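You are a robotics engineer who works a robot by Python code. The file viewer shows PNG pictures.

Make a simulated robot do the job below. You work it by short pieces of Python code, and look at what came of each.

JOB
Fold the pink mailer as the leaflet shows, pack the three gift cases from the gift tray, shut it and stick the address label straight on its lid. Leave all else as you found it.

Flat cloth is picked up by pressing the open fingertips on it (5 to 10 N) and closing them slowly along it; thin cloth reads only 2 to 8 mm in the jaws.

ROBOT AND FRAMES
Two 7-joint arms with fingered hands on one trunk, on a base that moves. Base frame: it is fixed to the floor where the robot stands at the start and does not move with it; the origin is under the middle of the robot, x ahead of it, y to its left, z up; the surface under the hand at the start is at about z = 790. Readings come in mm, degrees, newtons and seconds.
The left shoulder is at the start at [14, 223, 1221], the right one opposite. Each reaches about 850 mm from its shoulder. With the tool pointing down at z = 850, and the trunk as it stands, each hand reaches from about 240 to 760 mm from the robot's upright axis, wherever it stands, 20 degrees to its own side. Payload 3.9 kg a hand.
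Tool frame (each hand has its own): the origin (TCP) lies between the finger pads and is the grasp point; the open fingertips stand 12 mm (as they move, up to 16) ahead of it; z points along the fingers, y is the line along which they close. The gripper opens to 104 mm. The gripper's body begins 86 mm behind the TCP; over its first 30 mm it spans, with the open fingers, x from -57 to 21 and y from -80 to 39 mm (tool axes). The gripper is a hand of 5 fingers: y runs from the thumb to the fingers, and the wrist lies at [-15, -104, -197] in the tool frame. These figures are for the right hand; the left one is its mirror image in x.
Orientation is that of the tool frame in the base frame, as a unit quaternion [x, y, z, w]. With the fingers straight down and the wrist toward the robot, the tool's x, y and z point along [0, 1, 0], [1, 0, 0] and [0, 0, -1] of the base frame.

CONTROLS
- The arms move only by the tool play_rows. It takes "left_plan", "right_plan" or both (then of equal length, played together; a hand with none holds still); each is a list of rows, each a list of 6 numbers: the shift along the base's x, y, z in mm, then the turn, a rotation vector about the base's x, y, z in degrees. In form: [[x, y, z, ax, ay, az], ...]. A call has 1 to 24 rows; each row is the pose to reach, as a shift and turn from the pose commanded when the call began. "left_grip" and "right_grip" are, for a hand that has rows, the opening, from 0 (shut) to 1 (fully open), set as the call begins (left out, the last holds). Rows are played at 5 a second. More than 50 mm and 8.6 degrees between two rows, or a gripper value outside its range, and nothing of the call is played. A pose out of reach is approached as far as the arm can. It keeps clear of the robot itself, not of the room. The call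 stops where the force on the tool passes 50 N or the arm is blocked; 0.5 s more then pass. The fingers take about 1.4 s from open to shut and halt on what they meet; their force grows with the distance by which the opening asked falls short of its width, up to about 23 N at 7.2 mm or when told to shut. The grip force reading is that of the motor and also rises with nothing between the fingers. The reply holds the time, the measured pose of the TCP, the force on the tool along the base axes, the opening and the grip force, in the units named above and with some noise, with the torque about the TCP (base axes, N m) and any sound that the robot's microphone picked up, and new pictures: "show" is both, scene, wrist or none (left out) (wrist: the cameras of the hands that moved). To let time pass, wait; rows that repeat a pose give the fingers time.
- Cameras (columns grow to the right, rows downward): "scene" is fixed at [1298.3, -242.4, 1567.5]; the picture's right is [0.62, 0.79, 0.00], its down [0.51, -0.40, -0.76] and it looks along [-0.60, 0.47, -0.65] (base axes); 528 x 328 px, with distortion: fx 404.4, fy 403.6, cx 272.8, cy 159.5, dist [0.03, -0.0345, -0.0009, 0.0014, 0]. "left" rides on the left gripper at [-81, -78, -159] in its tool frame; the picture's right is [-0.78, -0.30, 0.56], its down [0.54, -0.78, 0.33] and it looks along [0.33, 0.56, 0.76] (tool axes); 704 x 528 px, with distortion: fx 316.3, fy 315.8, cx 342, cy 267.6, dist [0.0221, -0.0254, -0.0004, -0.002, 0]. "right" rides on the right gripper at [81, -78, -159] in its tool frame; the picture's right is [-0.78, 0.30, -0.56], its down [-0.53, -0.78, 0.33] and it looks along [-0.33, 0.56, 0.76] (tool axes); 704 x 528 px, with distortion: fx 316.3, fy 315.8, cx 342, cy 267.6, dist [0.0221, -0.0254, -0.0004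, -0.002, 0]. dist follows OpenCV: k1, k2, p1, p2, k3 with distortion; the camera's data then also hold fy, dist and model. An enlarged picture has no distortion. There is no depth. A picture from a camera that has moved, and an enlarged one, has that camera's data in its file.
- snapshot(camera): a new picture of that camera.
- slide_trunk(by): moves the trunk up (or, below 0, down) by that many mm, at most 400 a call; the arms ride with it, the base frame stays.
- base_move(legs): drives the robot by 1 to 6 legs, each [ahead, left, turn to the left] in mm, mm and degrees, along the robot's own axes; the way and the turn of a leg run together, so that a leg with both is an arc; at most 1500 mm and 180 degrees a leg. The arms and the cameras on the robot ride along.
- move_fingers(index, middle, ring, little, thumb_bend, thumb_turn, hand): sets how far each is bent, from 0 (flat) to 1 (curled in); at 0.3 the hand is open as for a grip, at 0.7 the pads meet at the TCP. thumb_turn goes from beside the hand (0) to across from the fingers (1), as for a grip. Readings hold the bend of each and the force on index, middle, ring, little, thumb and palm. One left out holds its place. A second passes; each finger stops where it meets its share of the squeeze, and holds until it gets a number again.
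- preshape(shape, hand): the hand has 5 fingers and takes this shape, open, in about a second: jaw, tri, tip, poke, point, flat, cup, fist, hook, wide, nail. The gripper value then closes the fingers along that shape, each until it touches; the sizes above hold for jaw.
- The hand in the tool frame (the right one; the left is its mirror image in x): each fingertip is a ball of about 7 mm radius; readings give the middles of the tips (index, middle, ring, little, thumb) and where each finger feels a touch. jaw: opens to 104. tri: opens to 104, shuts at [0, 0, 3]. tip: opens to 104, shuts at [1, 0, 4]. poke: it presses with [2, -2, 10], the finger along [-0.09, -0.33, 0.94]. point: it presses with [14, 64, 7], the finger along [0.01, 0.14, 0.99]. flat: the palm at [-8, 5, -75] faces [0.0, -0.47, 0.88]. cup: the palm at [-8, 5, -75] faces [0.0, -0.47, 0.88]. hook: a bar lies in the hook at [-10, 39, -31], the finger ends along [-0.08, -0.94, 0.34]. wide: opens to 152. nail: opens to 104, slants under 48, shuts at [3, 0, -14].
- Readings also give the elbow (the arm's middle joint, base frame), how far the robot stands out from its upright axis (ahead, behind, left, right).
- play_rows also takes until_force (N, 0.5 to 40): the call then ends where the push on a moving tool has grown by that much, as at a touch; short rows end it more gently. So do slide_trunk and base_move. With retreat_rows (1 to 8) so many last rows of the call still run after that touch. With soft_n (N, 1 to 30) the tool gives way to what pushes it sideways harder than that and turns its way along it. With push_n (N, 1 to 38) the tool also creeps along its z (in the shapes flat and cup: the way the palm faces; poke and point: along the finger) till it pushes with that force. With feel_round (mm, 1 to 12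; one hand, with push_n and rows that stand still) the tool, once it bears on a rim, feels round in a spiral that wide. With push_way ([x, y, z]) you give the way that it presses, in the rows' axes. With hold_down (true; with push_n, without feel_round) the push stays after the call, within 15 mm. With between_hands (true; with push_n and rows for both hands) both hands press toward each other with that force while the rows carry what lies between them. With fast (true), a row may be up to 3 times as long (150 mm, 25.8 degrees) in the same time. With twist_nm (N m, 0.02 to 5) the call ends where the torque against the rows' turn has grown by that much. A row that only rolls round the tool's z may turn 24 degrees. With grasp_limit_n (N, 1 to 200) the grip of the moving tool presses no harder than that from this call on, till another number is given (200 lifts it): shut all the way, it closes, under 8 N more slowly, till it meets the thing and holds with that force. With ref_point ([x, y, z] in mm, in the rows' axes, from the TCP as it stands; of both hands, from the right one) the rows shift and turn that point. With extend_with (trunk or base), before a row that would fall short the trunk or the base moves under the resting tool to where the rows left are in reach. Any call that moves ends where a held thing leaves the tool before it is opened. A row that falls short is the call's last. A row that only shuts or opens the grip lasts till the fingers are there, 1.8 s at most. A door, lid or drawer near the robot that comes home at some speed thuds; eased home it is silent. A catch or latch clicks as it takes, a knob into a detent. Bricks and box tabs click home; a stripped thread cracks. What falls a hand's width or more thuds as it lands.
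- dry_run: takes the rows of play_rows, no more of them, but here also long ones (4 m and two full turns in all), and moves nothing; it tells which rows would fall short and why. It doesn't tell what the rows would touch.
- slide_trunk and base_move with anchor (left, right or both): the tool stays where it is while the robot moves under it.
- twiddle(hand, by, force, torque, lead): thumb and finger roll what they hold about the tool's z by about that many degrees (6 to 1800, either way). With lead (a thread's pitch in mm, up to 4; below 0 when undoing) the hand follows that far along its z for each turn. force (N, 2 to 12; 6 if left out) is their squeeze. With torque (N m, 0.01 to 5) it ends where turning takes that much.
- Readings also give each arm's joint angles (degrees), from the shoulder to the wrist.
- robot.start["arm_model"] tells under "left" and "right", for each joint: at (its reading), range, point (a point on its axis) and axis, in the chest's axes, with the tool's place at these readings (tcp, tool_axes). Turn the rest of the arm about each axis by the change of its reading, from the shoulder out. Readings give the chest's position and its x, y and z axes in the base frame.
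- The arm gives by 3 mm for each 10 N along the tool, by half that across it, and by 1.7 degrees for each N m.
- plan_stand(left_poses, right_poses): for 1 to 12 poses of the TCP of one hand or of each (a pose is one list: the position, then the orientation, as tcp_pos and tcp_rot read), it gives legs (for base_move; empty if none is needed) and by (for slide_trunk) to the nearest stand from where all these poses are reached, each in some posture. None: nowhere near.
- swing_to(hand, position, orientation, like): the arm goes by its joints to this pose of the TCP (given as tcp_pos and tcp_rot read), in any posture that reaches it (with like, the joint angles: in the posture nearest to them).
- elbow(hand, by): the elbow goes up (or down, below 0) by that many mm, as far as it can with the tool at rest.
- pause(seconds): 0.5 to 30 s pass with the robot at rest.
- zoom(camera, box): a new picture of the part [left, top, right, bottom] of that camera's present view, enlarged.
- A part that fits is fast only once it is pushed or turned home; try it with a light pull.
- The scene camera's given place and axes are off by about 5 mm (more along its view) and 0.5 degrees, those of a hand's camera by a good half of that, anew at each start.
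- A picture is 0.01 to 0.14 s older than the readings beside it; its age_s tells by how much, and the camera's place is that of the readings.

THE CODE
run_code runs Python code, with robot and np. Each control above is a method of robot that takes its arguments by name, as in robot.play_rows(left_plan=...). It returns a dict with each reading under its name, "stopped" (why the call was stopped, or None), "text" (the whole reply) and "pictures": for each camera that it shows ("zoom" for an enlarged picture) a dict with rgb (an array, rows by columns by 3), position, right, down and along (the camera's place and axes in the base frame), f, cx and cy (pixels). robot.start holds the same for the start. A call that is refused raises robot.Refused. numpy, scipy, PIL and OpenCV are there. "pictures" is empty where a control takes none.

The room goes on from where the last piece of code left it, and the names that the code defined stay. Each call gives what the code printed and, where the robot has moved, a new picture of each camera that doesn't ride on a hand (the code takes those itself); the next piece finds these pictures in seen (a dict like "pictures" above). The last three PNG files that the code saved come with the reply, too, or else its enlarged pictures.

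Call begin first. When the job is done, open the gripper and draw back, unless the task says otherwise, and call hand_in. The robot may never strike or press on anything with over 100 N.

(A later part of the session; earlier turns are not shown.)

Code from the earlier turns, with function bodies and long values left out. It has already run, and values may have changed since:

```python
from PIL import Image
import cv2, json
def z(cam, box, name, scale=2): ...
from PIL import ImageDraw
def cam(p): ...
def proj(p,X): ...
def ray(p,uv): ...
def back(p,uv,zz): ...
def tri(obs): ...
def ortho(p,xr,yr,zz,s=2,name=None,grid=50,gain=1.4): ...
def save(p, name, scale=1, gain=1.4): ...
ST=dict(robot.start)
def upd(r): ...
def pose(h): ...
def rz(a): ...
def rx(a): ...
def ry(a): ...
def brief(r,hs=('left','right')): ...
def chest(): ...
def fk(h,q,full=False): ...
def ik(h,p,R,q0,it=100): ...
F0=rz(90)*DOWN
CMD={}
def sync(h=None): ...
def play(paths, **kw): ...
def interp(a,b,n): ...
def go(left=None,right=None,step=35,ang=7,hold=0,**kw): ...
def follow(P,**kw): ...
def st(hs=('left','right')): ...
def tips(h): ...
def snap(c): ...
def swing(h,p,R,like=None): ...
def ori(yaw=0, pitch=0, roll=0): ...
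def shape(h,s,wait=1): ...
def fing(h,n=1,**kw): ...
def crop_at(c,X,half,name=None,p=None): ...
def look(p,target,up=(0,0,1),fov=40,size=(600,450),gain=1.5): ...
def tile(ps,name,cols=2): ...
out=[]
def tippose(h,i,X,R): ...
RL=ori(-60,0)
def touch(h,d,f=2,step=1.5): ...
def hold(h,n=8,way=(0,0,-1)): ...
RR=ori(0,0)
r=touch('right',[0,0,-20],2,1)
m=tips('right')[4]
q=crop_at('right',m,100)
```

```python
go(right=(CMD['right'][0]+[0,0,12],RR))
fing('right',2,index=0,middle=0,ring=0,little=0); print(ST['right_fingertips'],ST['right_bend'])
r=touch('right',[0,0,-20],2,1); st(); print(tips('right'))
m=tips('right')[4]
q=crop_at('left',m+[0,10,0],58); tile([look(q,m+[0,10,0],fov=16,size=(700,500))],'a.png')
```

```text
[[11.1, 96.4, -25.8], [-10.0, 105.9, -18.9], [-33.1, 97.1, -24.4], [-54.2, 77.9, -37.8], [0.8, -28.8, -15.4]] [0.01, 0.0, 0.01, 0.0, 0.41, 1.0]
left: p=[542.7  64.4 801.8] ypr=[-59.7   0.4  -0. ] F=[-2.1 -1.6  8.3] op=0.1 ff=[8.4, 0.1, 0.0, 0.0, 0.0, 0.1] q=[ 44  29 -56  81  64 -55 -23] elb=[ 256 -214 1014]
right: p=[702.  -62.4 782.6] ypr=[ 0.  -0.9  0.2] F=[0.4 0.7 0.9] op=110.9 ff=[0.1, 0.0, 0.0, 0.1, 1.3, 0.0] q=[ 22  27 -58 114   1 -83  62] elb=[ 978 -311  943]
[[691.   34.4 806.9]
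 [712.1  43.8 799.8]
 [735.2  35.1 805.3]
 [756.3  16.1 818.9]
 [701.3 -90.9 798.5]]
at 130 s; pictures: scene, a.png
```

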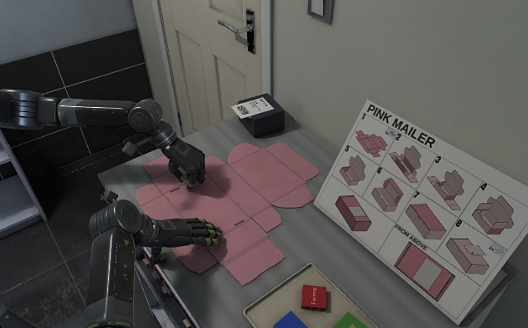

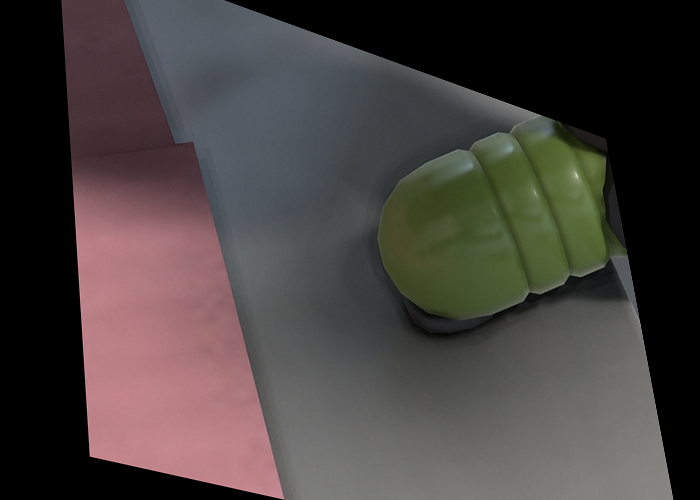

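```python
RR=ori(0,1.0)
go(right=tippose('right',4,[701,-88,797.8],RR),step=5)
for y in (-80,-76,-73,-70,-67,-64):
    go(right=tippose('right',4,[701,y,797.8],RR),step=2,hold=2)
    print(y,tips('right')[4],ST['right_contact_force'],ST['right_finger forces'],ST['left_contact_force'])
    if ST['right_contact_force'][1]<-7: break
m=tips('right')[4]
q=crop_at('left',m+[0,10,0],58); a=look(q,m+[0,10,0],fov=16,size=(600,450))
q=crop_at('right',m,100); tile([a,look(q,m,fov=30)],'a.png')
```

```text
-80 [700.5 -80.  797.7] [-0.4, 0.5, 0.9] [0.1, 0.0, 0.0, 0.0, 1.0, 0.0] [-1.3, -1.2, 8.5]
-76 [702.7 -76.2 797.9] [-0.2, -0.6, 1.3] [0.1, 0.0, 0.0, 0.0, 1.2, 0.1] [-3.6, -3.2, 9.0]
-73 [700.6 -73.1 797.5] [-0.3, -1.3, 1.5] [0.1, 0.1, 0.0, 0.1, 2.1, 0.0] [-3.0, -1.8, 8.2]
-70 [701.2 -69.2 797. ] [0.9, -1.9, 1.1] [0.1, 0.1, 0.0, 0.0, 2.6, 0.0] [1.6, 1.9, 6.6]
-67 [700.6 -65.6 797.1] [0.4, -0.6, 0.6] [0.0, 0.1, 0.1, 0.0, 1.4, 0.0] [1.8, 1.5, 5.5]
-64 [700.9 -64.3 797.6] [0.9, -2.4, 0.7] [0.0, 0.1, 0.0, 0.0, 2.3, 0.0] [-0.7, -0.7, 8.4]
at 139 s; pictures: scene, a.png
```

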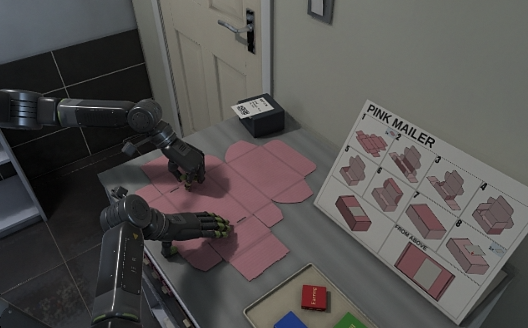

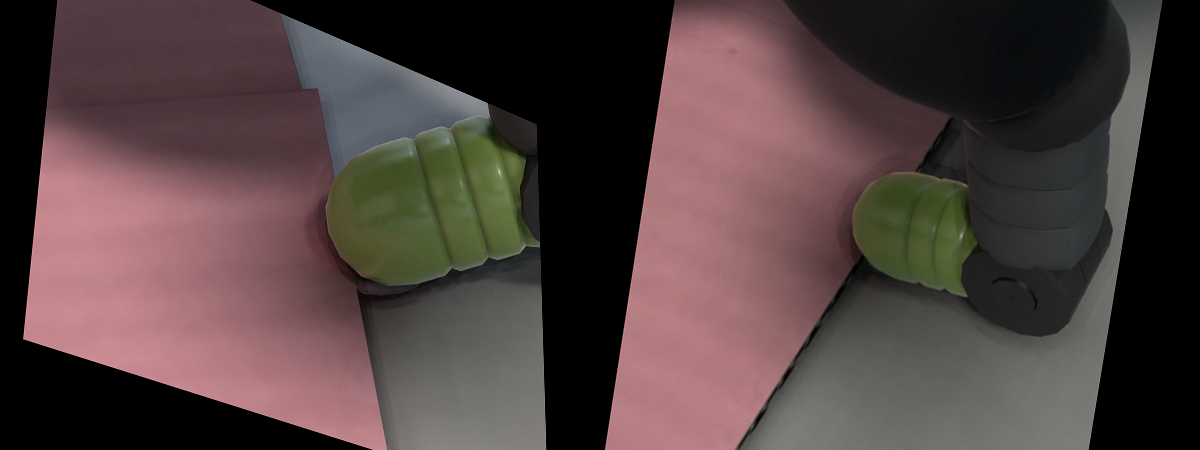

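```python
go(right=(CMD['right'][0]+[0,-8,0],None),step=4)
go(left=(pose('left')[0]+[0,0,30],None),right=(CMD['right'][0]+[0,0,30],None),step=10)
go(left=([450,-40,950],ori(-25,0)),right=([800,-40,950],ori(25,0)))
BOX=dict(x=621.8,y=67.5,z=791.5,yaw=0.5,front=0,back=0,lid=0,tuck=0,dl=0,dr=0,efl=0,efr=0,ebl=0,ebr=0,sl=0,sr=0,pl=0,pr=0,il=0,ir=0)
def frames(B):
    """each panel frame: (origin, e1 along hinge, e2 outward, n = inside normal)"""
    R=(rz(B['yaw'])*rx(B.get('rx',0))*ry(B.get('ry',0))).as_matrix(); o=np.array([B['x'],B['y'],B['z']]); U,V,W=R.T
    def fold(o,e1,e2,n,a):
        a=np.radians(a); return (o,e1,e2*np.cos(a)+n*np.sin(a),n*np.cos(a)-e2*np.sin(a))
    F={'base':(o,U,V,W)}
    F['front']=fold(o-67.3*V,U,-V,W,B['front']); F['back']=fold(o+67.3*V,U,V,W,B['back'])
    for k,w,s in(('efl','front',-1),('efr','front',1),('ebl','back',-1),('ebr','back',1)):
        a,e1,e2,n=F[w]; F[k]=fold(a+s*105.5*e1,e2,s*e1,n,B[k])
    a,e1,e2,n=F['back']; F['lid']=fold(a+69*e2,e1,e2,n,B['lid'])
    a,e1,e2,n=F['lid']; F['tuck']=fold(a+131*e2,e1,e2,n,B['tuck'])
    for k,s in(('dl',-1),('dr',1)): F[k]=fold(a+s*97.5*e1,e2,s*e1,n,B[k])
    for k,s in(('l',-1),('r',1)):
        F['s'+k]=fold(o+s*108.5*U,V,s*U,W,B['s'+k]); a,e1,e2,n=F['s'+k]
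        F['p'+k]=fold(a+70.5*e2,e1,e2,n,B['p'+k]); a,e1,e2,n=F['p'+k]
        F['i'+k]=fold(a+6.5*e2,e1,e2,n,B['i'+k])
    return F
ear=[(2,0),(2,59),(6,63),(51,63),(64.5,38),(67.5,0)]
dust=[(1,0),(5,18),(17,34),(36,49),(57,61),(103,61),(123,0)]
side=[(-68.5,0),(-68.5,70.5),(68.5,70.5),(68.5,0)]
spine=[(-64.5,0),(-64.5,6.5),(64.5,6.5),(64.5,0)]
inner=[(-64.5,0),(-62,68),(-47,68),(-46,71),(-25,71),(-24,68),(24,68),(25,71),(46,71),(47,68),(62,68),(64.5,0)]
POLY=dict(base=[(-108.5,-67.3),(108.5,-67.3),(108.5,67.3),(-108.5,67.3)],front=[(-106,0),(-106,68.5),(-10.5,68.5),(-7,61),(0,58),(7,61),(10.5,68.5),(106,68.5),(106,0)],
 back=[(-106,0),(-106,69),(106,69),(106,0)],lid=[(-98,0),(-98,131),(98,131),(98,0)],tuck=[(-93.5,0),(-93.5,45),(-88,59),(-74,65),(74,65),(88,59),(93.5,45),(93.5,0)],
 efl=ear,efr=ear,ebl=ear,ebr=ear,dl=dust,dr=dust,sl=side,sr=side,pl=spine,pr=spine,il=inner,ir=inner)
def PP(k,a,b,c=0,B=None):
    o,e1,e2,n=frames(B or BOX)[k]; return o+a*e1+b*e2+c*n
def polys(B):
    F=frames(B); return {k:np.array([F[k][0]+a*F[k][1]+b*F[k][2] for a,b in POLY[k]]) for k in POLY}
def overlay(p,B=None,keys=None,gain=1.0,col=(0,255,0,200)):
    B=B or BOX
    I=Image.fromarray(np.clip(p['rgb'].astype(float)*gain,0,255).astype(np.uint8)); D=ImageDraw.Draw(I,'RGBA')
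    for k,P in polys(B).items():
        if keys and k not in keys: continue
        Q=np.vstack([np.linspace(P[i],P[(i+1)%len(P)],6) for i in range(len(P))]); uv=proj(p,Q)
        for i in range(len(uv)-1):
            if uv[i,0]>-5e3 and uv[i+1,0]>-5e3: D.line([tuple(uv[i]),tuple(uv[i+1])],fill=col)
    return I
def masks(p):
    a=p['rgb'].astype(float); R,G,B_=a[...,0],a[...,1],a[...,2]
    pink=(R>1.18*G)&(B_>0.92*G)&(R>45)&(R<2.3*G)
    table=(~pink)&(np.abs(R-G)<0.12*G)&(G>62)
    return pink,table
from scipy.optimize import minimize, least_squares
def render(p,B,ss=1):
    H,W=p['rgb'].shape[:2]; m=np.zeros((H,W),np.uint8)
    for k,P in polys(B).items():
        Q=np.vstack([np.linspace(P[i],P[(i+1)%len(P)],4,endpoint=False) for i in range(len(P))]); uv=proj(p,Q); uv=uv[uv[:,0]>-5e3]
        if len(uv)>2: cv2.fillPoly(m,[np.round(uv*16).astype(np.int32)],255,cv2.LINE_AA,4)
    return m/255.
def fit(ps,keys,B=None,step=4,verbose=True):
    B=dict(B or BOX); M=[masks(p) for p in ps]
    def cost(v):
        b=dict(B); b.update(zip(keys,v)); c=0
        for p,(pk,tb) in zip(ps,M):
            m=render(p,b); c+=((1-m)*pk).sum()+(m*tb).sum()
        return c
    v0=np.array([B.get(k,0) for k in keys],float)
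    res=minimize(cost,v0,method='Nelder-Mead',options=dict(initial_simplex=np.vstack([v0,v0+step*np.eye(len(keys))]),xatol=0.1,fatol=2,maxfev=150*len(keys)))
    B.update({k:round(float(v),1) for k,v in zip(keys,res.x)})
    if verbose: print({k:B[k] for k in keys},round(res.fun))
    return B
L=snap('left');R=snap('right');S=snap('scene')
b=fit([L],['x','y','yaw']); b=fit([R],['x','y','yaw']); BOX=fit([L,R],['x','y','yaw'])
tile([overlay(L,gain=1.3),overlay(R,gain=1.3)],'a.png')
```

```text
{'x': 617.6, 'y': 72.3, 'yaw': 3.7} 773
{'x': 618.3, 'y': 73.2, 'yaw': 3.6} 4996
{'x': 617.7, 'y': 72.9, 'yaw': 3.5} 5902
at 144 s; pictures: scene, a.png
```

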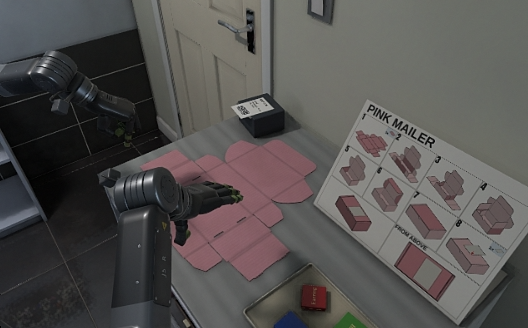

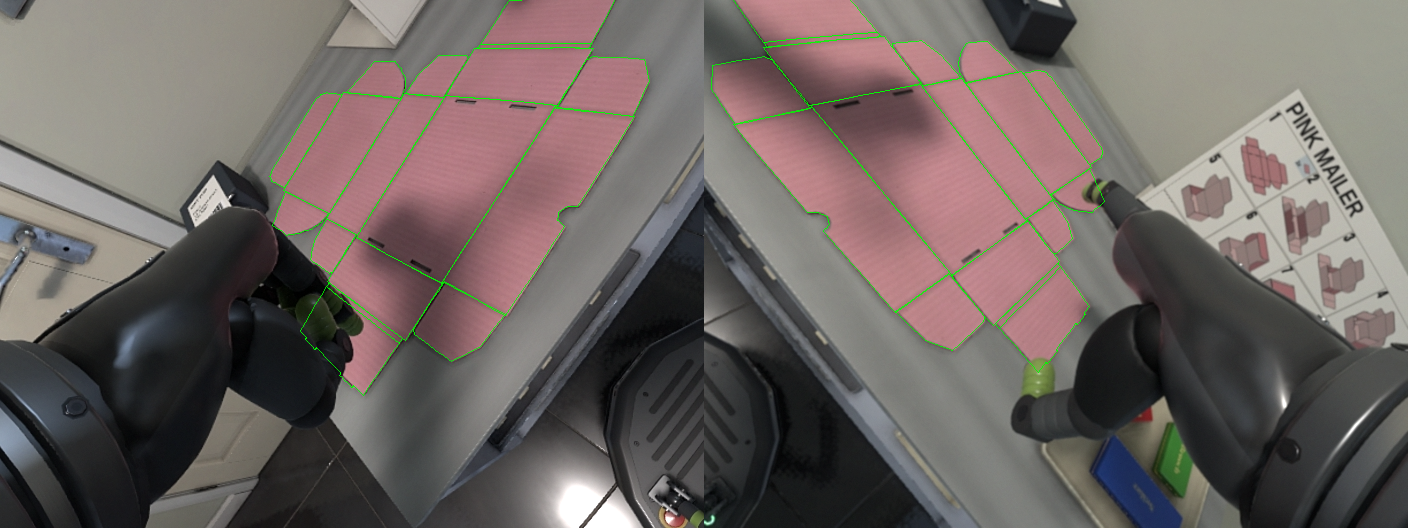

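```python
shape('left','jaw'); upd(robot.play_rows(left_plan=[[0]*6]*3,left_grip=0.9)); print(ST['left_fingertips'])
def BP(u,v,w=0,B=None): return PP('base',u,v,w,B)
def bo(yaw=0,pitch=0,roll=0): return ori(yaw+BOX['yaw'],pitch,roll)
RL=bo(-70,0.5)
go(left=(BP(-105,10,30),RL))
r=touch('left',[0,0,-26],2); r=hold('left',14); st('left'); print(tips('left'))
RR=bo(0,1.5)
go(right=tippose('right',4,BP(60,-135.8-20,35),RR))
go(right=tippose('right',4,BP(60,-135.8-18,14),RR),step=8)
r=touch('right',[0,0,-15],1.5,1); st(); print(tips('right'))
```

```text
[[-6.1, 53.7, 3.8], [10.9, 53.3, 3.9], [26.9, 55.9, -1.0], [42.4, 50.4, -15.4], [-0.1, -54.7, 2.7]]
left: p=[515.   76.7 802.4] ypr=[-66.6   1.1   0.7] F=[-0.5 -1.2 13.3] op=91.4 ff=[0.3, 8.1, 0.0, 0.0, 4.9, 0.0] q=[ 45  30 -54  76  74 -56 -39] elb=[ 252 -213 1020]
[[566.7  92.5 799.5]
 [560.4 108.7 800.7]
 [555.6 123.6 804.8]
 [546.2 137.2 821.2]
 [464.1  54.5 799.2]]
left: p=[514.2  75.8 803.4] ypr=[-66.6   1.3   0.6] F=[-0.7 -1.4 14. ] op=93.5 ff=[0.1, 9.6, 0.0, 0.1, 4.2, 0.1] q=[ 45  30 -54  76  74 -56 -40] elb=[ 252 -213 1020]
right: p=[684.  -46.7 784.2] ypr=[ 3.6  1.5 -0. ] F=[-0.2 -0.6  0.9] op=111.2 ff=[0.1, 0.0, 0.1, 0.0, 0.5, 0.1] q=[ 23  25 -58 111  -1 -80  59] elb=[ 968 -304  941]
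[[667.   48.1 812.5]
 [687.4  59.1 805.9]
 [711.   51.6 811.1]
 [733.3  33.4 824.1]
 [685.6 -76.4 797.6]]
at 160 s; pictures: scene
```

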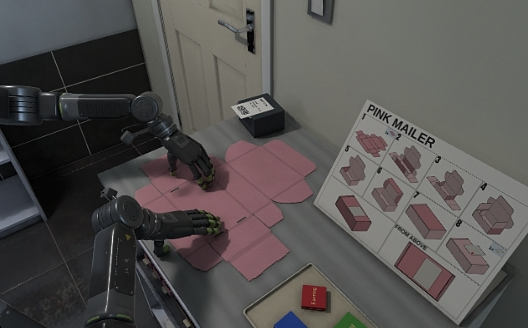

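```python
def tob(X,B=None):
    o,U,V,W=frames(B or BOX)['base']; return (np.array(X)-o)@np.array([U,V,W]).T
w0=tob(tips('right')[4])[2]-0.5
for v in (-146,-143,-141,-139,-137,-135,-133):
    go(right=tippose('right',4,BP(60,v,w0),RR),step=2,hold=2)
    print(v,tob(tips('right')[4]),ST['right_contact_force'],ST['right_finger forces'],ST['left_contact_force'])
    if ST['right_contact_force'][1]<-4: break
def pair(m,name='a.png',fl=16,fr=30):
    q=crop_at('left',m,max(58,fl*3.5)); a=look(q,m,fov=fl)
    q=crop_at('right',m,max(58,fr*3.5)); tile([a,look(q,m,fov=fr)],name)
pair(tips('right')[4])
```

```text
-146 [  59.4 -145.1    7. ] [0.1, -0.7, 2.4] [0.1, 0.1, 0.0, 0.0, 2.5, 0.0] [-1.0, -1.0, 12.5]
-143 [  58.7 -143.4    6.4] [0.1, -1.8, 5.0] [0.0, 0.0, 0.1, 0.0, 4.7, 0.1] [-0.4, -1.4, 14.4]
-141 [  59.3 -142.7    6.4] [0.5, -6.4, 5.6] [0.0, 0.1, 0.1, 0.1, 8.6, 0.1] [-1.2, 0.5, 12.4]
at 163 s; pictures: scene, a.png
```

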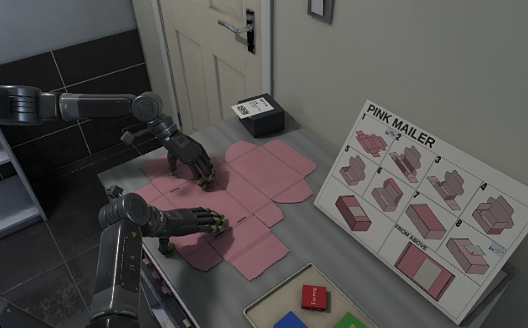

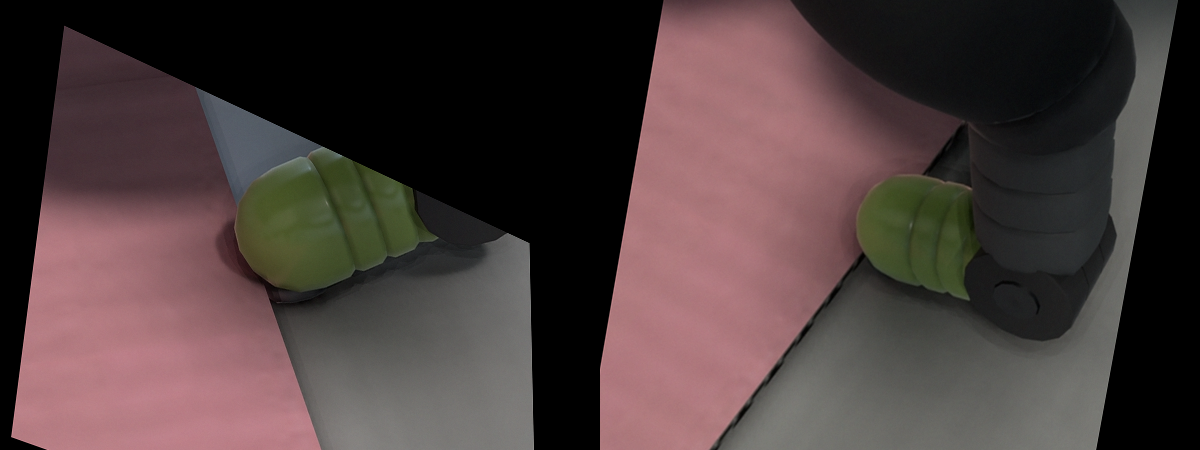

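```python
for dw in (1.5,3,5,8,12):
    v=-67.3-7-np.sqrt(66.7**2-dw**2)
    go(right=tippose('right',4,BP(60,v,w0+dw),RR),step=1.5,hold=1)
    print(dw,tob(tips('right')[4]),ST['right_contact_force'],ST['right_finger forces'],ST['left_contact_force'])
pair(tips('right')[4])
```

```text
1.5 [  59.5 -142.6    6.6] [0.2, -3.8, 1.5] [0.0, 0.0, 0.0, 0.1, 4.2, 0.1] [-1.0, -0.9, 15.2]
3 [  60.  -140.2    6.8] [0.0, -3.0, -0.1] [0.0, 0.0, 0.0, 0.0, 2.6, 0.0] [0.5, -1.7, 15.2]
5 [  59.7 -140.6   10.1] [0.7, -2.6, -0.2] [0.0, 0.0, 0.1, 0.0, 1.5, 0.1] [-1.8, -1.8, 14.6]
8 [  59.8 -140.6   12.8] [0.4, 0.4, -0.6] [0.0, 0.0, 0.0, 0.0, 0.0, 0.0] [-0.3, -1.1, 14.5]
12 [  58.5 -139.1   16.9] [0.7, 0.3, -1.0] [0.0, 0.0, 0.1, 0.0, 0.1, 0.0] [-1.2, -0.9, 14.0]
at 168 s; pictures: scene, a.png
```

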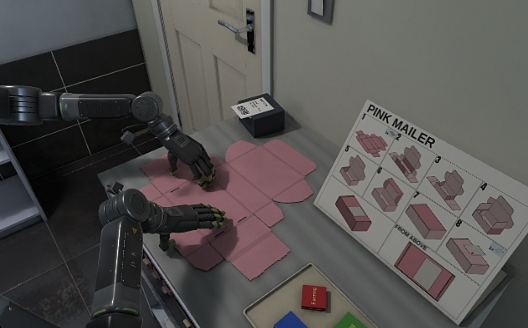

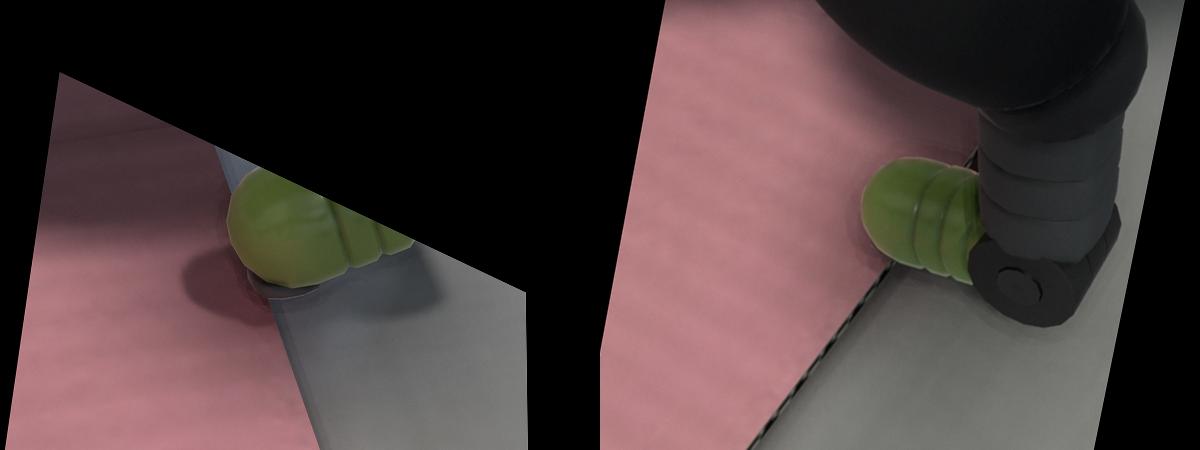

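```python
go(right=tippose('right',4,BP(60,-150,16),RR),step=5)
go(right=tippose('right',4,BP(60,-148,w0+0.3),RR),step=2,hold=1)
print(tob(tips('right')[4]),ST['right_contact_force'])
Vd=frames(BOX)['base'][2]
r=touch('right',Vd*10,4,0.7); print(tob(tips('right')[4]),ST['right_contact_force'],ST['right_finger forces'])
p,Rr=CMD['right']
r=play({'right':[(p,Rr)]*2+[(p+[0,0,1.2*i],Rr) for i in range(1,9)]},push_n=6,push_way=list(Vd))
print(r['stopped'],tob(tips('right')[4]),ST['right_contact_force'],ST['right_finger forces'],ST['left_contact_force'])
pair(tips('right')[4],fl=25)
```

```text
[  61.5 -147.3    6.4] [-0.5, -0.1, 2.7]
[  60.5 -141.3    6.1] [0.4, -1.0, 1.8] [0.1, 0.0, 0.0, 0.0, 1.6, 0.0]
None [  62.  -137.3   13.9] [0.6, -4.1, -0.5] [0.0, 0.0, 0.1, 0.0, 2.9, 0.0] [-2.3, -0.2, 14.3]
at 177 s; pictures: scene, a.png
```

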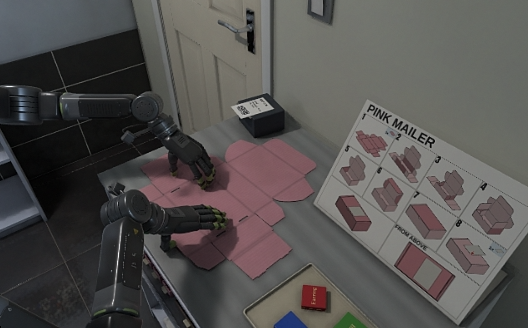

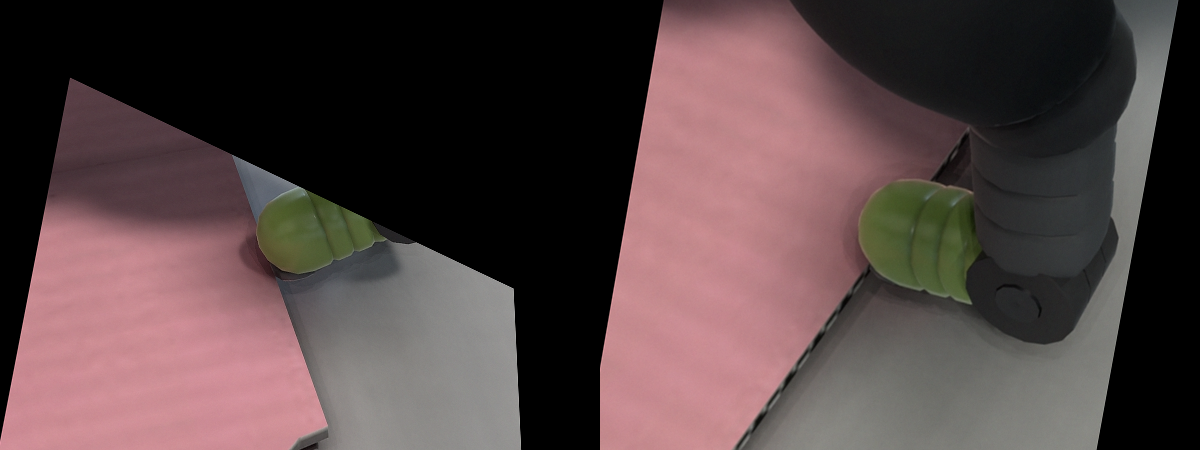

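```python
for k in range(2):
    p,Rr=CMD['right']
    r=play({'right':[(p+[0,0,1.3*i],Rr) for i in range(1,9)]},push_n=5,push_way=list(Vd))
    print(r['stopped'],tob(tips('right')[4]),ST['right_contact_force'],ST['right_finger forces'],ST['left_contact_force'])
pair(tips('right')[4],fl=25); save(snap('left'),'b.png')
```

```text
None [  58.9 -125.    25.5] [-0.6, 0.2, 0.6] [0.0, 0.0, 0.0, 0.0, 0.1, 0.0] [-0.4, 0.2, 14.1]
None [  59.4 -113.2   35.6] [0.2, 0.0, 0.1] [0.1, 0.0, 0.0, 0.0, 0.1, 0.0] [-1.3, -0.1, 15.2]
at 181 s; pictures: scene, a.png, b.png
```

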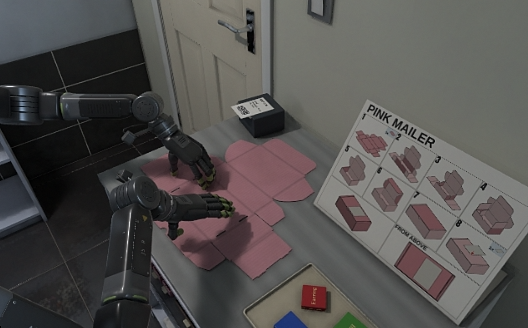

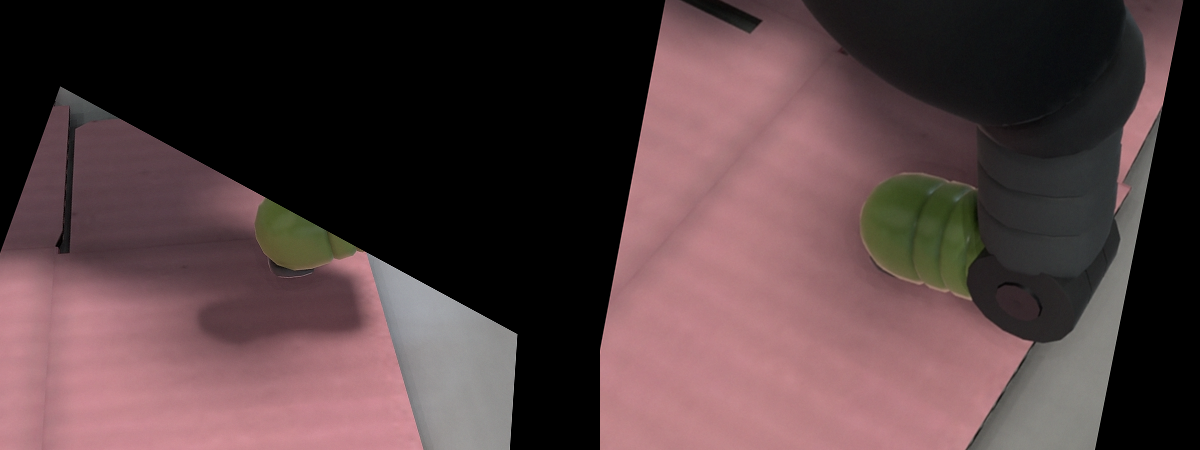

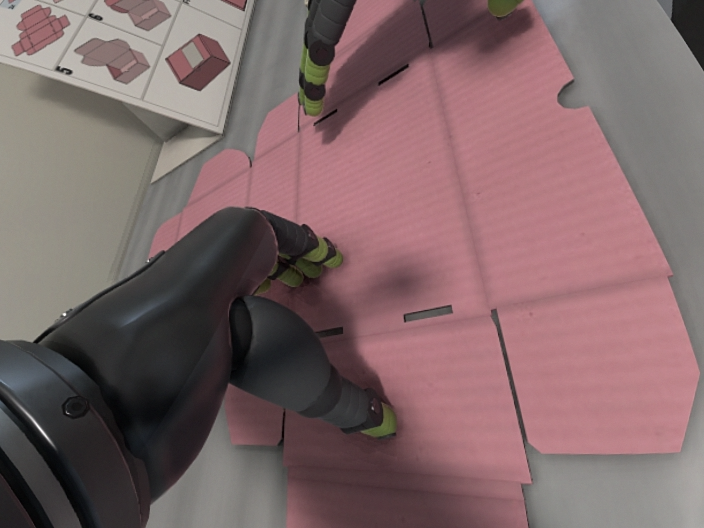

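```python
go(right=tippose('right',4,BP(60,-150,30),RR),step=15)
go(right=tippose('right',4,BP(60,-148,12),RR),step=6)
go(right=tippose('right',4,BP(60,-147,w0+0.3),RR),step=2,hold=1)
L=snap('left');R=snap('right'); b=fit([L],['x','y','yaw','front'],step=2)
print(tob(tips('right')[4]),ST['right_contact_force'])
r=touch('right',Vd*12,5,0.7); t0=tob(tips('right')[4]); print(t0,ST['right_contact_force'],ST['right_finger forces'])
go(right=tippose('right',4,BP(*(t0+[0,1.5,0])),RR),step=2,hold=1); print(tob(tips('right')[4]),ST['right_contact_force'],ST['right_finger forces'])
t0=t0+[0,2,0]
P=[tippose('right',4,BP(*(t0+[0,68.5*(1-np.cos(a))+1.0,68.5*np.sin(a)])),RR) for a in np.radians([4,12,22,32,42])]
r=play({'right':P})
print(r['stopped'],tob(tips('right')[4]),ST['right_contact_force'],ST['right_finger forces'],ST['left_contact_force'])
pair(tips('right')[4],fl=25); save(snap('left'),'b.png')
```

```text
{'x': 618.7, 'y': 74.8, 'yaw': 4.7, 'front': 1.5} 8236
[  59.9 -146.3    7.7] [0.9, -0.5, 1.4]
[  60.7 -138.7    7. ] [0.4, -1.5, 0.9] [0.0, 0.0, 0.0, 0.1, 1.9, 0.1]
[  60.9 -138.9    6.5] [1.2, -5.2, 4.2] [0.1, 0.0, 0.0, 0.0, 6.6, 0.1]
None [  59.4 -118.    52.4] [-0.3, 0.3, -0.7] [0.0, 0.0, 0.0, 0.0, 0.0, 0.0] [-0.5, 1.0, 14.2]
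at 191 s; pictures: scene, a.png, b.png
```

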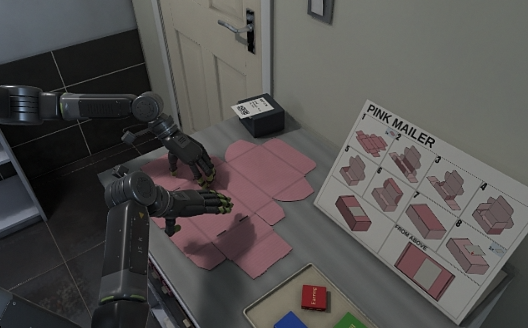

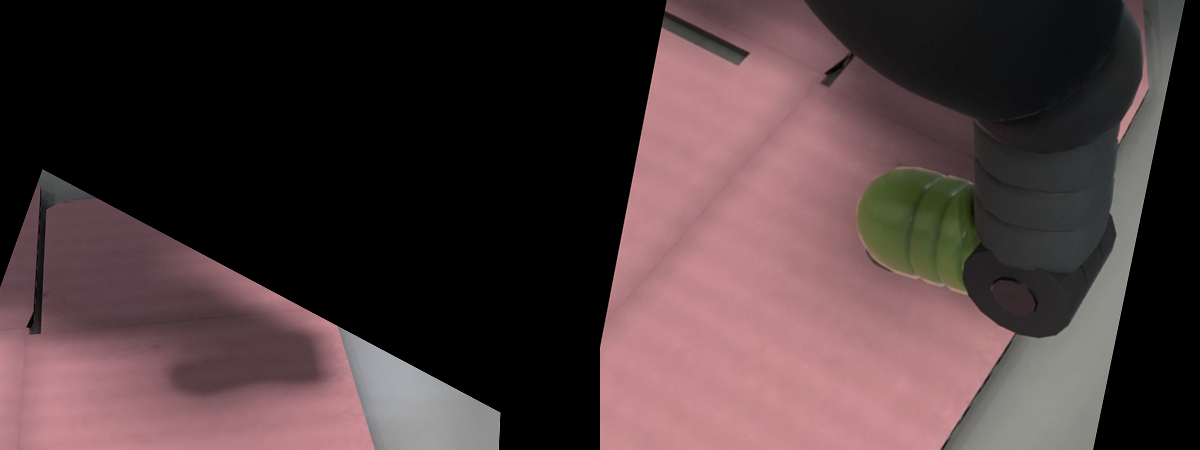

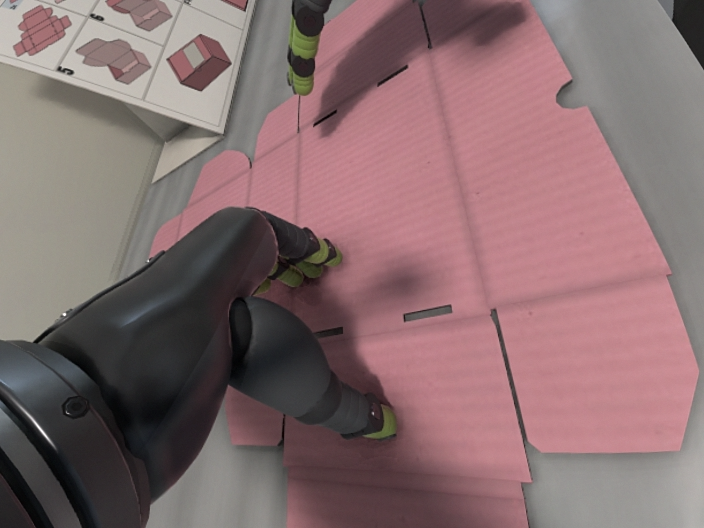

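```python
go(right=([800,-60,930],ori(20,10)))
def drag(h,dx,dy,dyaw,n=8,step=8):
    p,R=pose(h) ; CMD[h]=(CMD[h][0],CMD[h][1]); p,R=CMD[h]
    c=BP(0,0); N=int(max(2,np.ceil(np.hypot(dx,dy)/step),abs(dyaw)/1.5)); N=min(N,24)
    P=[(c+rz(dyaw*i/N).apply(p-c)+np.array([dx,dy,0])*i/N, rz(dyaw*i/N)*R) for i in range(1,N+1)]
    r=play({h:P},push_n=n,push_way=[0,0,-1])
    BOX['x']+=dx;BOX['y']+=dy;BOX['yaw']+=dyaw
    return r
BOX.update(x=618.7,y=74.8,yaw=4.7)
r=drag('left',0,-85,-4.7,10); print(r['stopped']); st()
go(left=(pose('left')[0]+[0,0,25],None),step=10)
R=snap('right'); L=snap('left')
BOX=fit([R],['x','y','yaw']); tile([overlay(L,gain=1.3),overlay(R,gain=1.3)],'a.png')
```

```text
None
left: p=[515.3   1.3 803.2] ypr=[-70.9   1.    0.8] F=[ 0.8  2.2 10.4] op=96.0 ff=[1.8, 2.0, 0.0, 0.1, 6.8, 0.1] q=[ 38  38 -55  94  70 -56 -34] elb=[ 212 -252 1015]
right: p=[796.9 -58.5 928.7] ypr=[19.5 10.1  0.4] F=[-0.3 -0.6  0.4] op=111.0 ff=[0.0, 0.1, 0.0, 0.0, 0.0, 0.0] q=[ 22  56 -39 137  27 -68  43] elb=[1108 -341 1041]
STOP stopped in row 3 (left hand): the held thing left the tool; the commanded pose is now the measured one
{'x': 618.8, 'y': 53.0, 'yaw': 9.1} 4438
at 197 s; pictures: scene, a.png
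```

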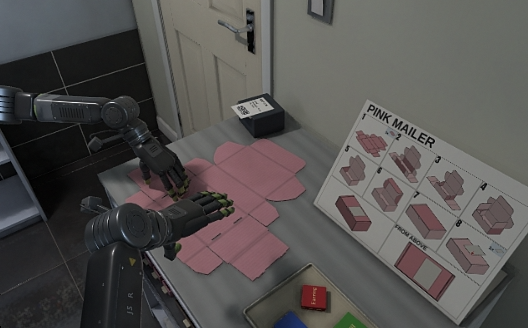

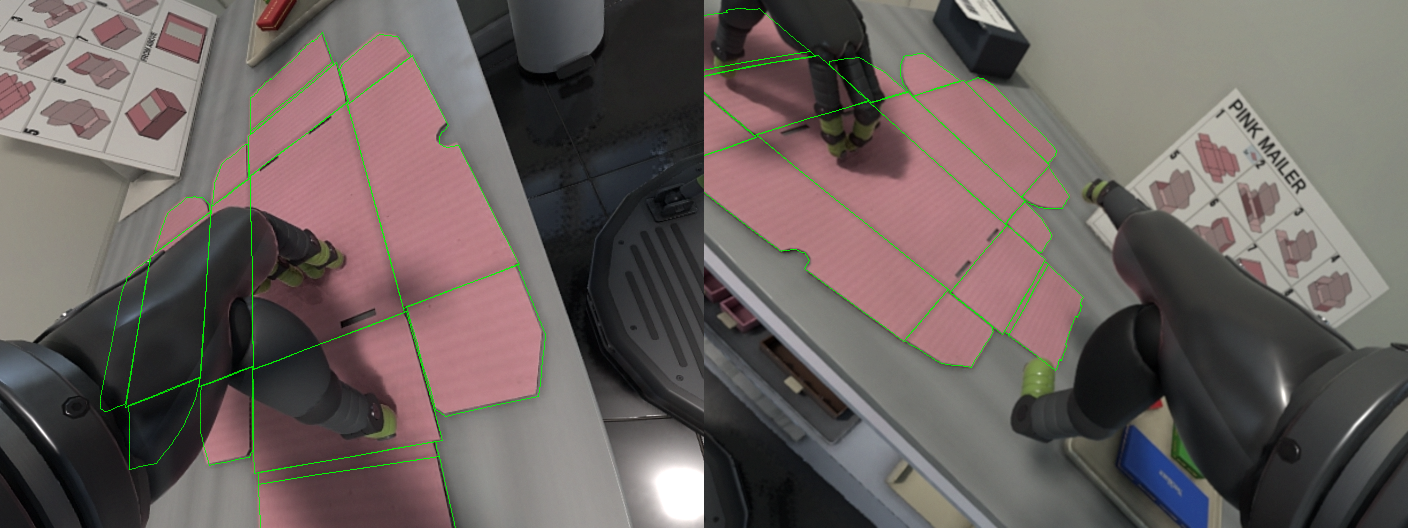

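```python
go(left=([470,-60,880],ori(-25,0)))
shape('left','nail',0); upd(robot.play_rows(left_plan=[[0]*6]*5,left_grip=0.42))
fing('left',3,index=0,middle=0,ring=0,little=0); upd(robot.pause(seconds=2)); print(ST['left_fingertips'])
def press2(XL,XR,RL,RR,iL=1,iR=1,n=4):
    go(left=tippose('left',iL,XL+[0,0,35],RL),right=tippose('right',iR,XR+[0,0,35],RR))
    go(left=tippose('left',iL,XL+[0,0,12],RL),right=tippose('right',iR,XR+[0,0,12],RR),step=10)
    r=play({'left':[CMD['left']]*6,'right':[CMD['right']]*6},push_n=n,push_way=[0,0,-1])
    return r
r=press2(BP(-85,20),BP(85,20),bo(-35,-10),bo(20,-10)); st(); print(tob(tips('left')),tob(tips('right')))
```

```text
[[-11.3, 95.8, -24.8], [11.4, 105.2, -18.2], [33.1, 97.2, -22.7], [52.4, 75.7, -35.2], [-1.0, -29.6, -14.5]]
left: p=[495.3 -40.5 796.9] ypr=[-25.6  -9.5  -0. ] F=[-0.1 -0.9  3.4] op=111.3 ff=[0.1, 2.9, 0.1, 0.0, 0.0, 0.1] q=[ 28  36 -51 110  31 -73  29] elb=[ 220 -291  981]
right: p=[740.6 -10.3 795.8] ypr=[28.7 -9.4  0.3] F=[-0.2  0.5  2. ] op=111.0 ff=[0.0, 2.5, 0.0, 0.0, 0.0, 0.0] q=[ 33  34 -54 103  35 -70  24] elb=[1015 -266  991]
[[ -71.3    1.8   14. ]
 [ -84.2   22.9    7.5]
 [-106.6   29.4   13.1]
 [-133.9   24.2   29.3]
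 [-151.2  -95.4   24.6]] [[  66.6    8.1   14.1]
 [  84.1   23.3    6.9]
 [ 108.1   23.4   12.4]
 [ 133.6   14.7   28.6]
 [ 118.5 -108.2   24.3]]
at 212 s; pictures: scene
```

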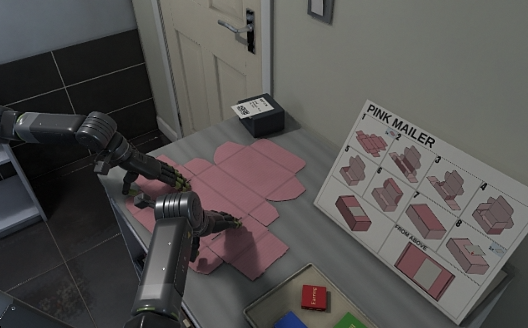

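```python
def drag2(dx,dy,dyaw,n=4,step=6):
    c=BP(0,0); N=int(max(2,np.ceil(np.hypot(dx,dy)/step),abs(dyaw)/1.2)); N=min(N,24)
    P={h:[(c+rz(dyaw*i/N).apply(CMD[h][0]-c)+np.array([dx,dy,0])*i/N, rz(dyaw*i/N)*CMD[h][1]) for i in range(1,N+1)] for h in('left','right')}
    r=play(P,push_n=n,push_way=[0,0,-1])
    BOX['x']+=dx;BOX['y']+=dy;BOX['yaw']+=dyaw
    return r
r=drag2(0,-63,-9.1); print(r['stopped']); st()
R=snap('right'); L=snap('left')
BOX=fit([L,R],['x','y','yaw']); tile([overlay(L,gain=1.3),overlay(R,gain=1.3)],'a.png')
```

```text
None
left: p=[485.2 -80.9 793.8] ypr=[-34.6  -8.3   0.1] F=[1.8 2.4 6.4] op=111.3 ff=[0.0, 6.0, 0.0, 0.0, 0.0, 0.0] q=[ 24  43 -52 117  33 -68  23] elb=[ 188 -314  994]
right: p=[728.8 -90.2 794. ] ypr=[19.5 -8.4  0.2] F=[ 0.2 -0.1  5. ] op=111.0 ff=[0.0, 5.6, 0.1, 0.1, 0.0, 0.0] q=[ 22  36 -54 119  20 -78  41] elb=[1025 -313  968]
{'x': 620.1, 'y': 41.3, 'yaw': 7.9} 9823
at 215 s; pictures: scene, a.png
```

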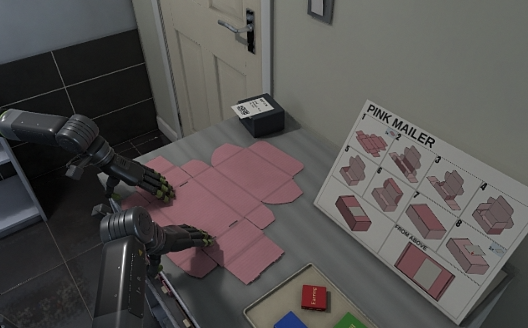

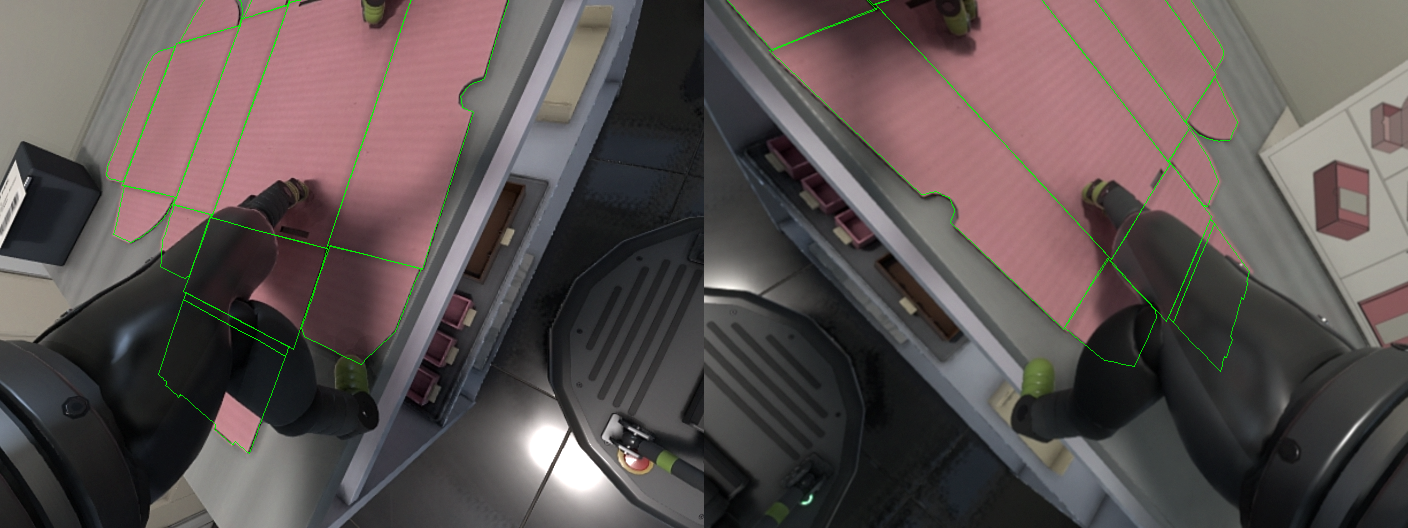

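```python
for i in range(2):
    r=go(left=(pose('left')[0]+[0,0,25],None),right=(pose('right')[0]+[0,0,25],None),step=12)
go(left=([420,20,880],ori(0,0)),right=([820,60,880],ori(0,0)))
for h in('left','right'): shape(h,'nail',0)
upd(robot.play_rows(left_plan=[[0]*6]*8,right_plan=[[0]*6]*8,left_grip=0.42,right_grip=0.42)); upd(robot.pause(seconds=1.5))
for h in('left','right'): fing(h,1,thumb_bend=0.2,thumb_turn=0.9)
upd(robot.pause(seconds=1))
print(ST['left_fingertips'],ST['right_fingertips'])
R=snap('right'); L=snap('left')
BOX=fit([L,R],['x','y','yaw'])
```

```text
[[-1.4, 28.5, -13.9], [9.7, -4.1, -47.4], [24.6, -7.0, -55.3], [35.5, -8.1, -62.2], [-15.9, -69.1, -2.0]] [[1.2, 28.9, -13.8], [-9.5, -3.5, -47.4], [-25.8, -6.8, -55.1], [-37.3, -7.8, -62.6], [15.6, -69.3, -2.2]]
{'x': 619.5, 'y': 41.0, 'yaw': 8.0} 14468
at 230 s; pictures: scene
```

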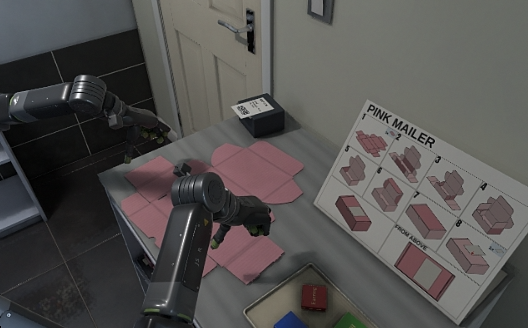

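```python
for h in('left','right'): fing(h,2,thumb_bend=0.1,thumb_turn=0.35)
print(ST['left_fingertips'],ST['right_fingertips'])
RL=ori(0,2);RR=ori(0,2)
XL=BP(-215,64+18);XR=BP(215,64+18)
go(left=tippose('left',0,XL+[0,0,40],RL),right=tippose('right',0,XR+[0,0,40],RR))
go(left=tippose('left',0,XL+[0,0,15],RL),right=tippose('right',0,XR+[0,0,15],RR),step=10)
for h in('left','right'): r=touch(h,[0,0,-16],1.5,1)
st(); print(tob(tips('left')[0]),tob(tips('right')[0]))
a=look(crop_at('left',tips('left')[0],100),tips('left')[0],fov=30); b=look(crop_at('right',tips('right')[0],100),tips('right')[0],fov=30); tile([a,b],'a.png')
```

```text
[[-1.4, 28.5, -13.9], [9.7, -4.1, -47.4], [24.6, -7.0, -55.3], [35.5, -8.1, -62.2], [-87.5, -63.3, -42.8]] [[1.2, 28.9, -13.8], [-9.5, -3.5, -47.4], [-25.8, -6.8, -55.1], [-37.3, -7.8, -62.6], [87.0, -62.5, -42.4]]
left: p=[395.1  65.4 783.4] ypr=[-0.2  1.7  0. ] F=[-0.6  0.2  2.3] op=115.3 ff=[1.2, 0.0, 0.1, 0.1, 0.1, 0.0] q=[ 26  38 -42  96  19 -61  43] elb=[ 209 -297  984]
right: p=[822.1 117.7 783.2] ypr=[ 0.2  0.6 -0.1] F=[-0.4  0.8  1.6] op=115.7 ff=[1.2, 0.0, 0.1, 0.0, 0.0, 0.1] q=[ 35  29 -44  83  20 -61  38] elb=[ 992 -252  987]
[-213.4   83.     6.6] [214.   76.4   5.8]
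at 243 s; pictures: scene, a.png
```

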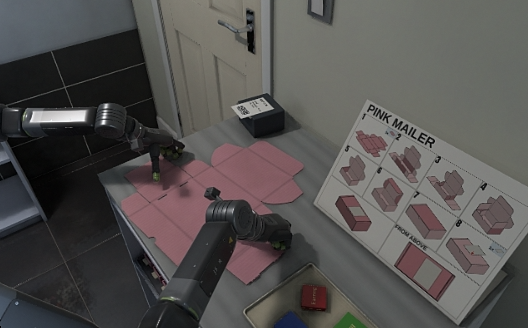

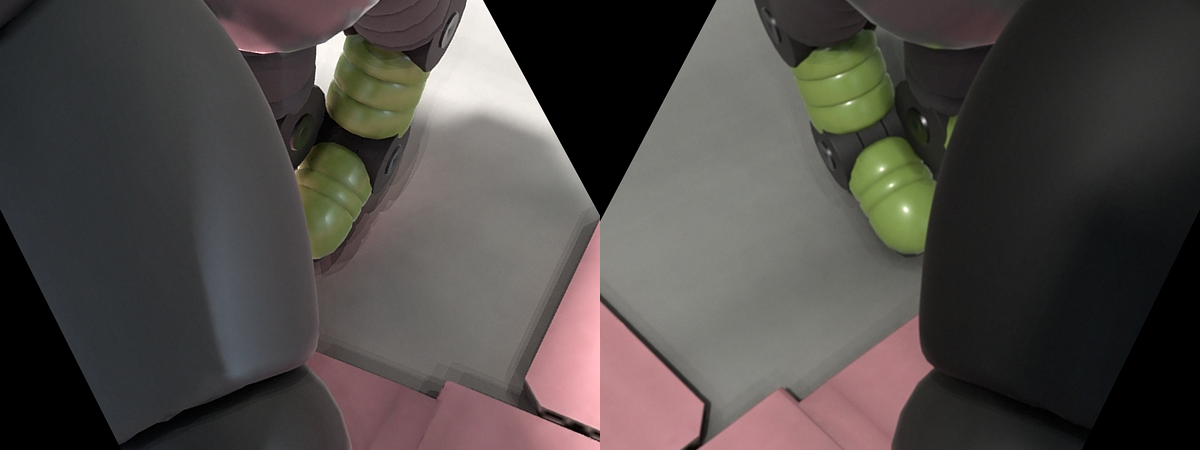

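```python
P={}
for h,dx in(('left',3),('right',8)):
    t=tips(h)[0]; p,R_=CMD[h]; P[h]=interp((p,R_),(p+[dx,57-t[1],0],R_),20)
r=play(P,push_n=2,push_way=[0,0,-1]); st(); print(tips('left')[0],tips('right')[0])
BOX.update(y=-12,yaw=0)
R=snap('right'); L=snap('left')
BOX=fit([L,R],['x','y','yaw']); tile([overlay(L,gain=1.3),overlay(R,gain=1.3)],'a.png')
```

```text
left: p=[400.1  28.8 781.5] ypr=[-0.2  1.8  0. ] F=[0.6 1.6 1.6] op=115.8 ff=[2.3, 0.0, 0.0, 0.0, 0.0, 0.0] q=[ 21  40 -42 104  16 -63  47] elb=[ 199 -319  986]
right: p=[830.4  29.6 783. ] ypr=[ 0.2  0.7 -0.1] F=[0.3 0.3 2.1] op=115.8 ff=[2.2, 0.0, 0.0, 0.0, 0.1, 0.0] q=[ 22  38 -42 103  16 -66  46] elb=[1032 -316  977]
[401.1  58.5 796.6] [829.5  60.1 797.4]
{'x': 614.4, 'y': -10.6, 'yaw': -0.0} 26022
at 248 s; pictures: scene, a.png
```

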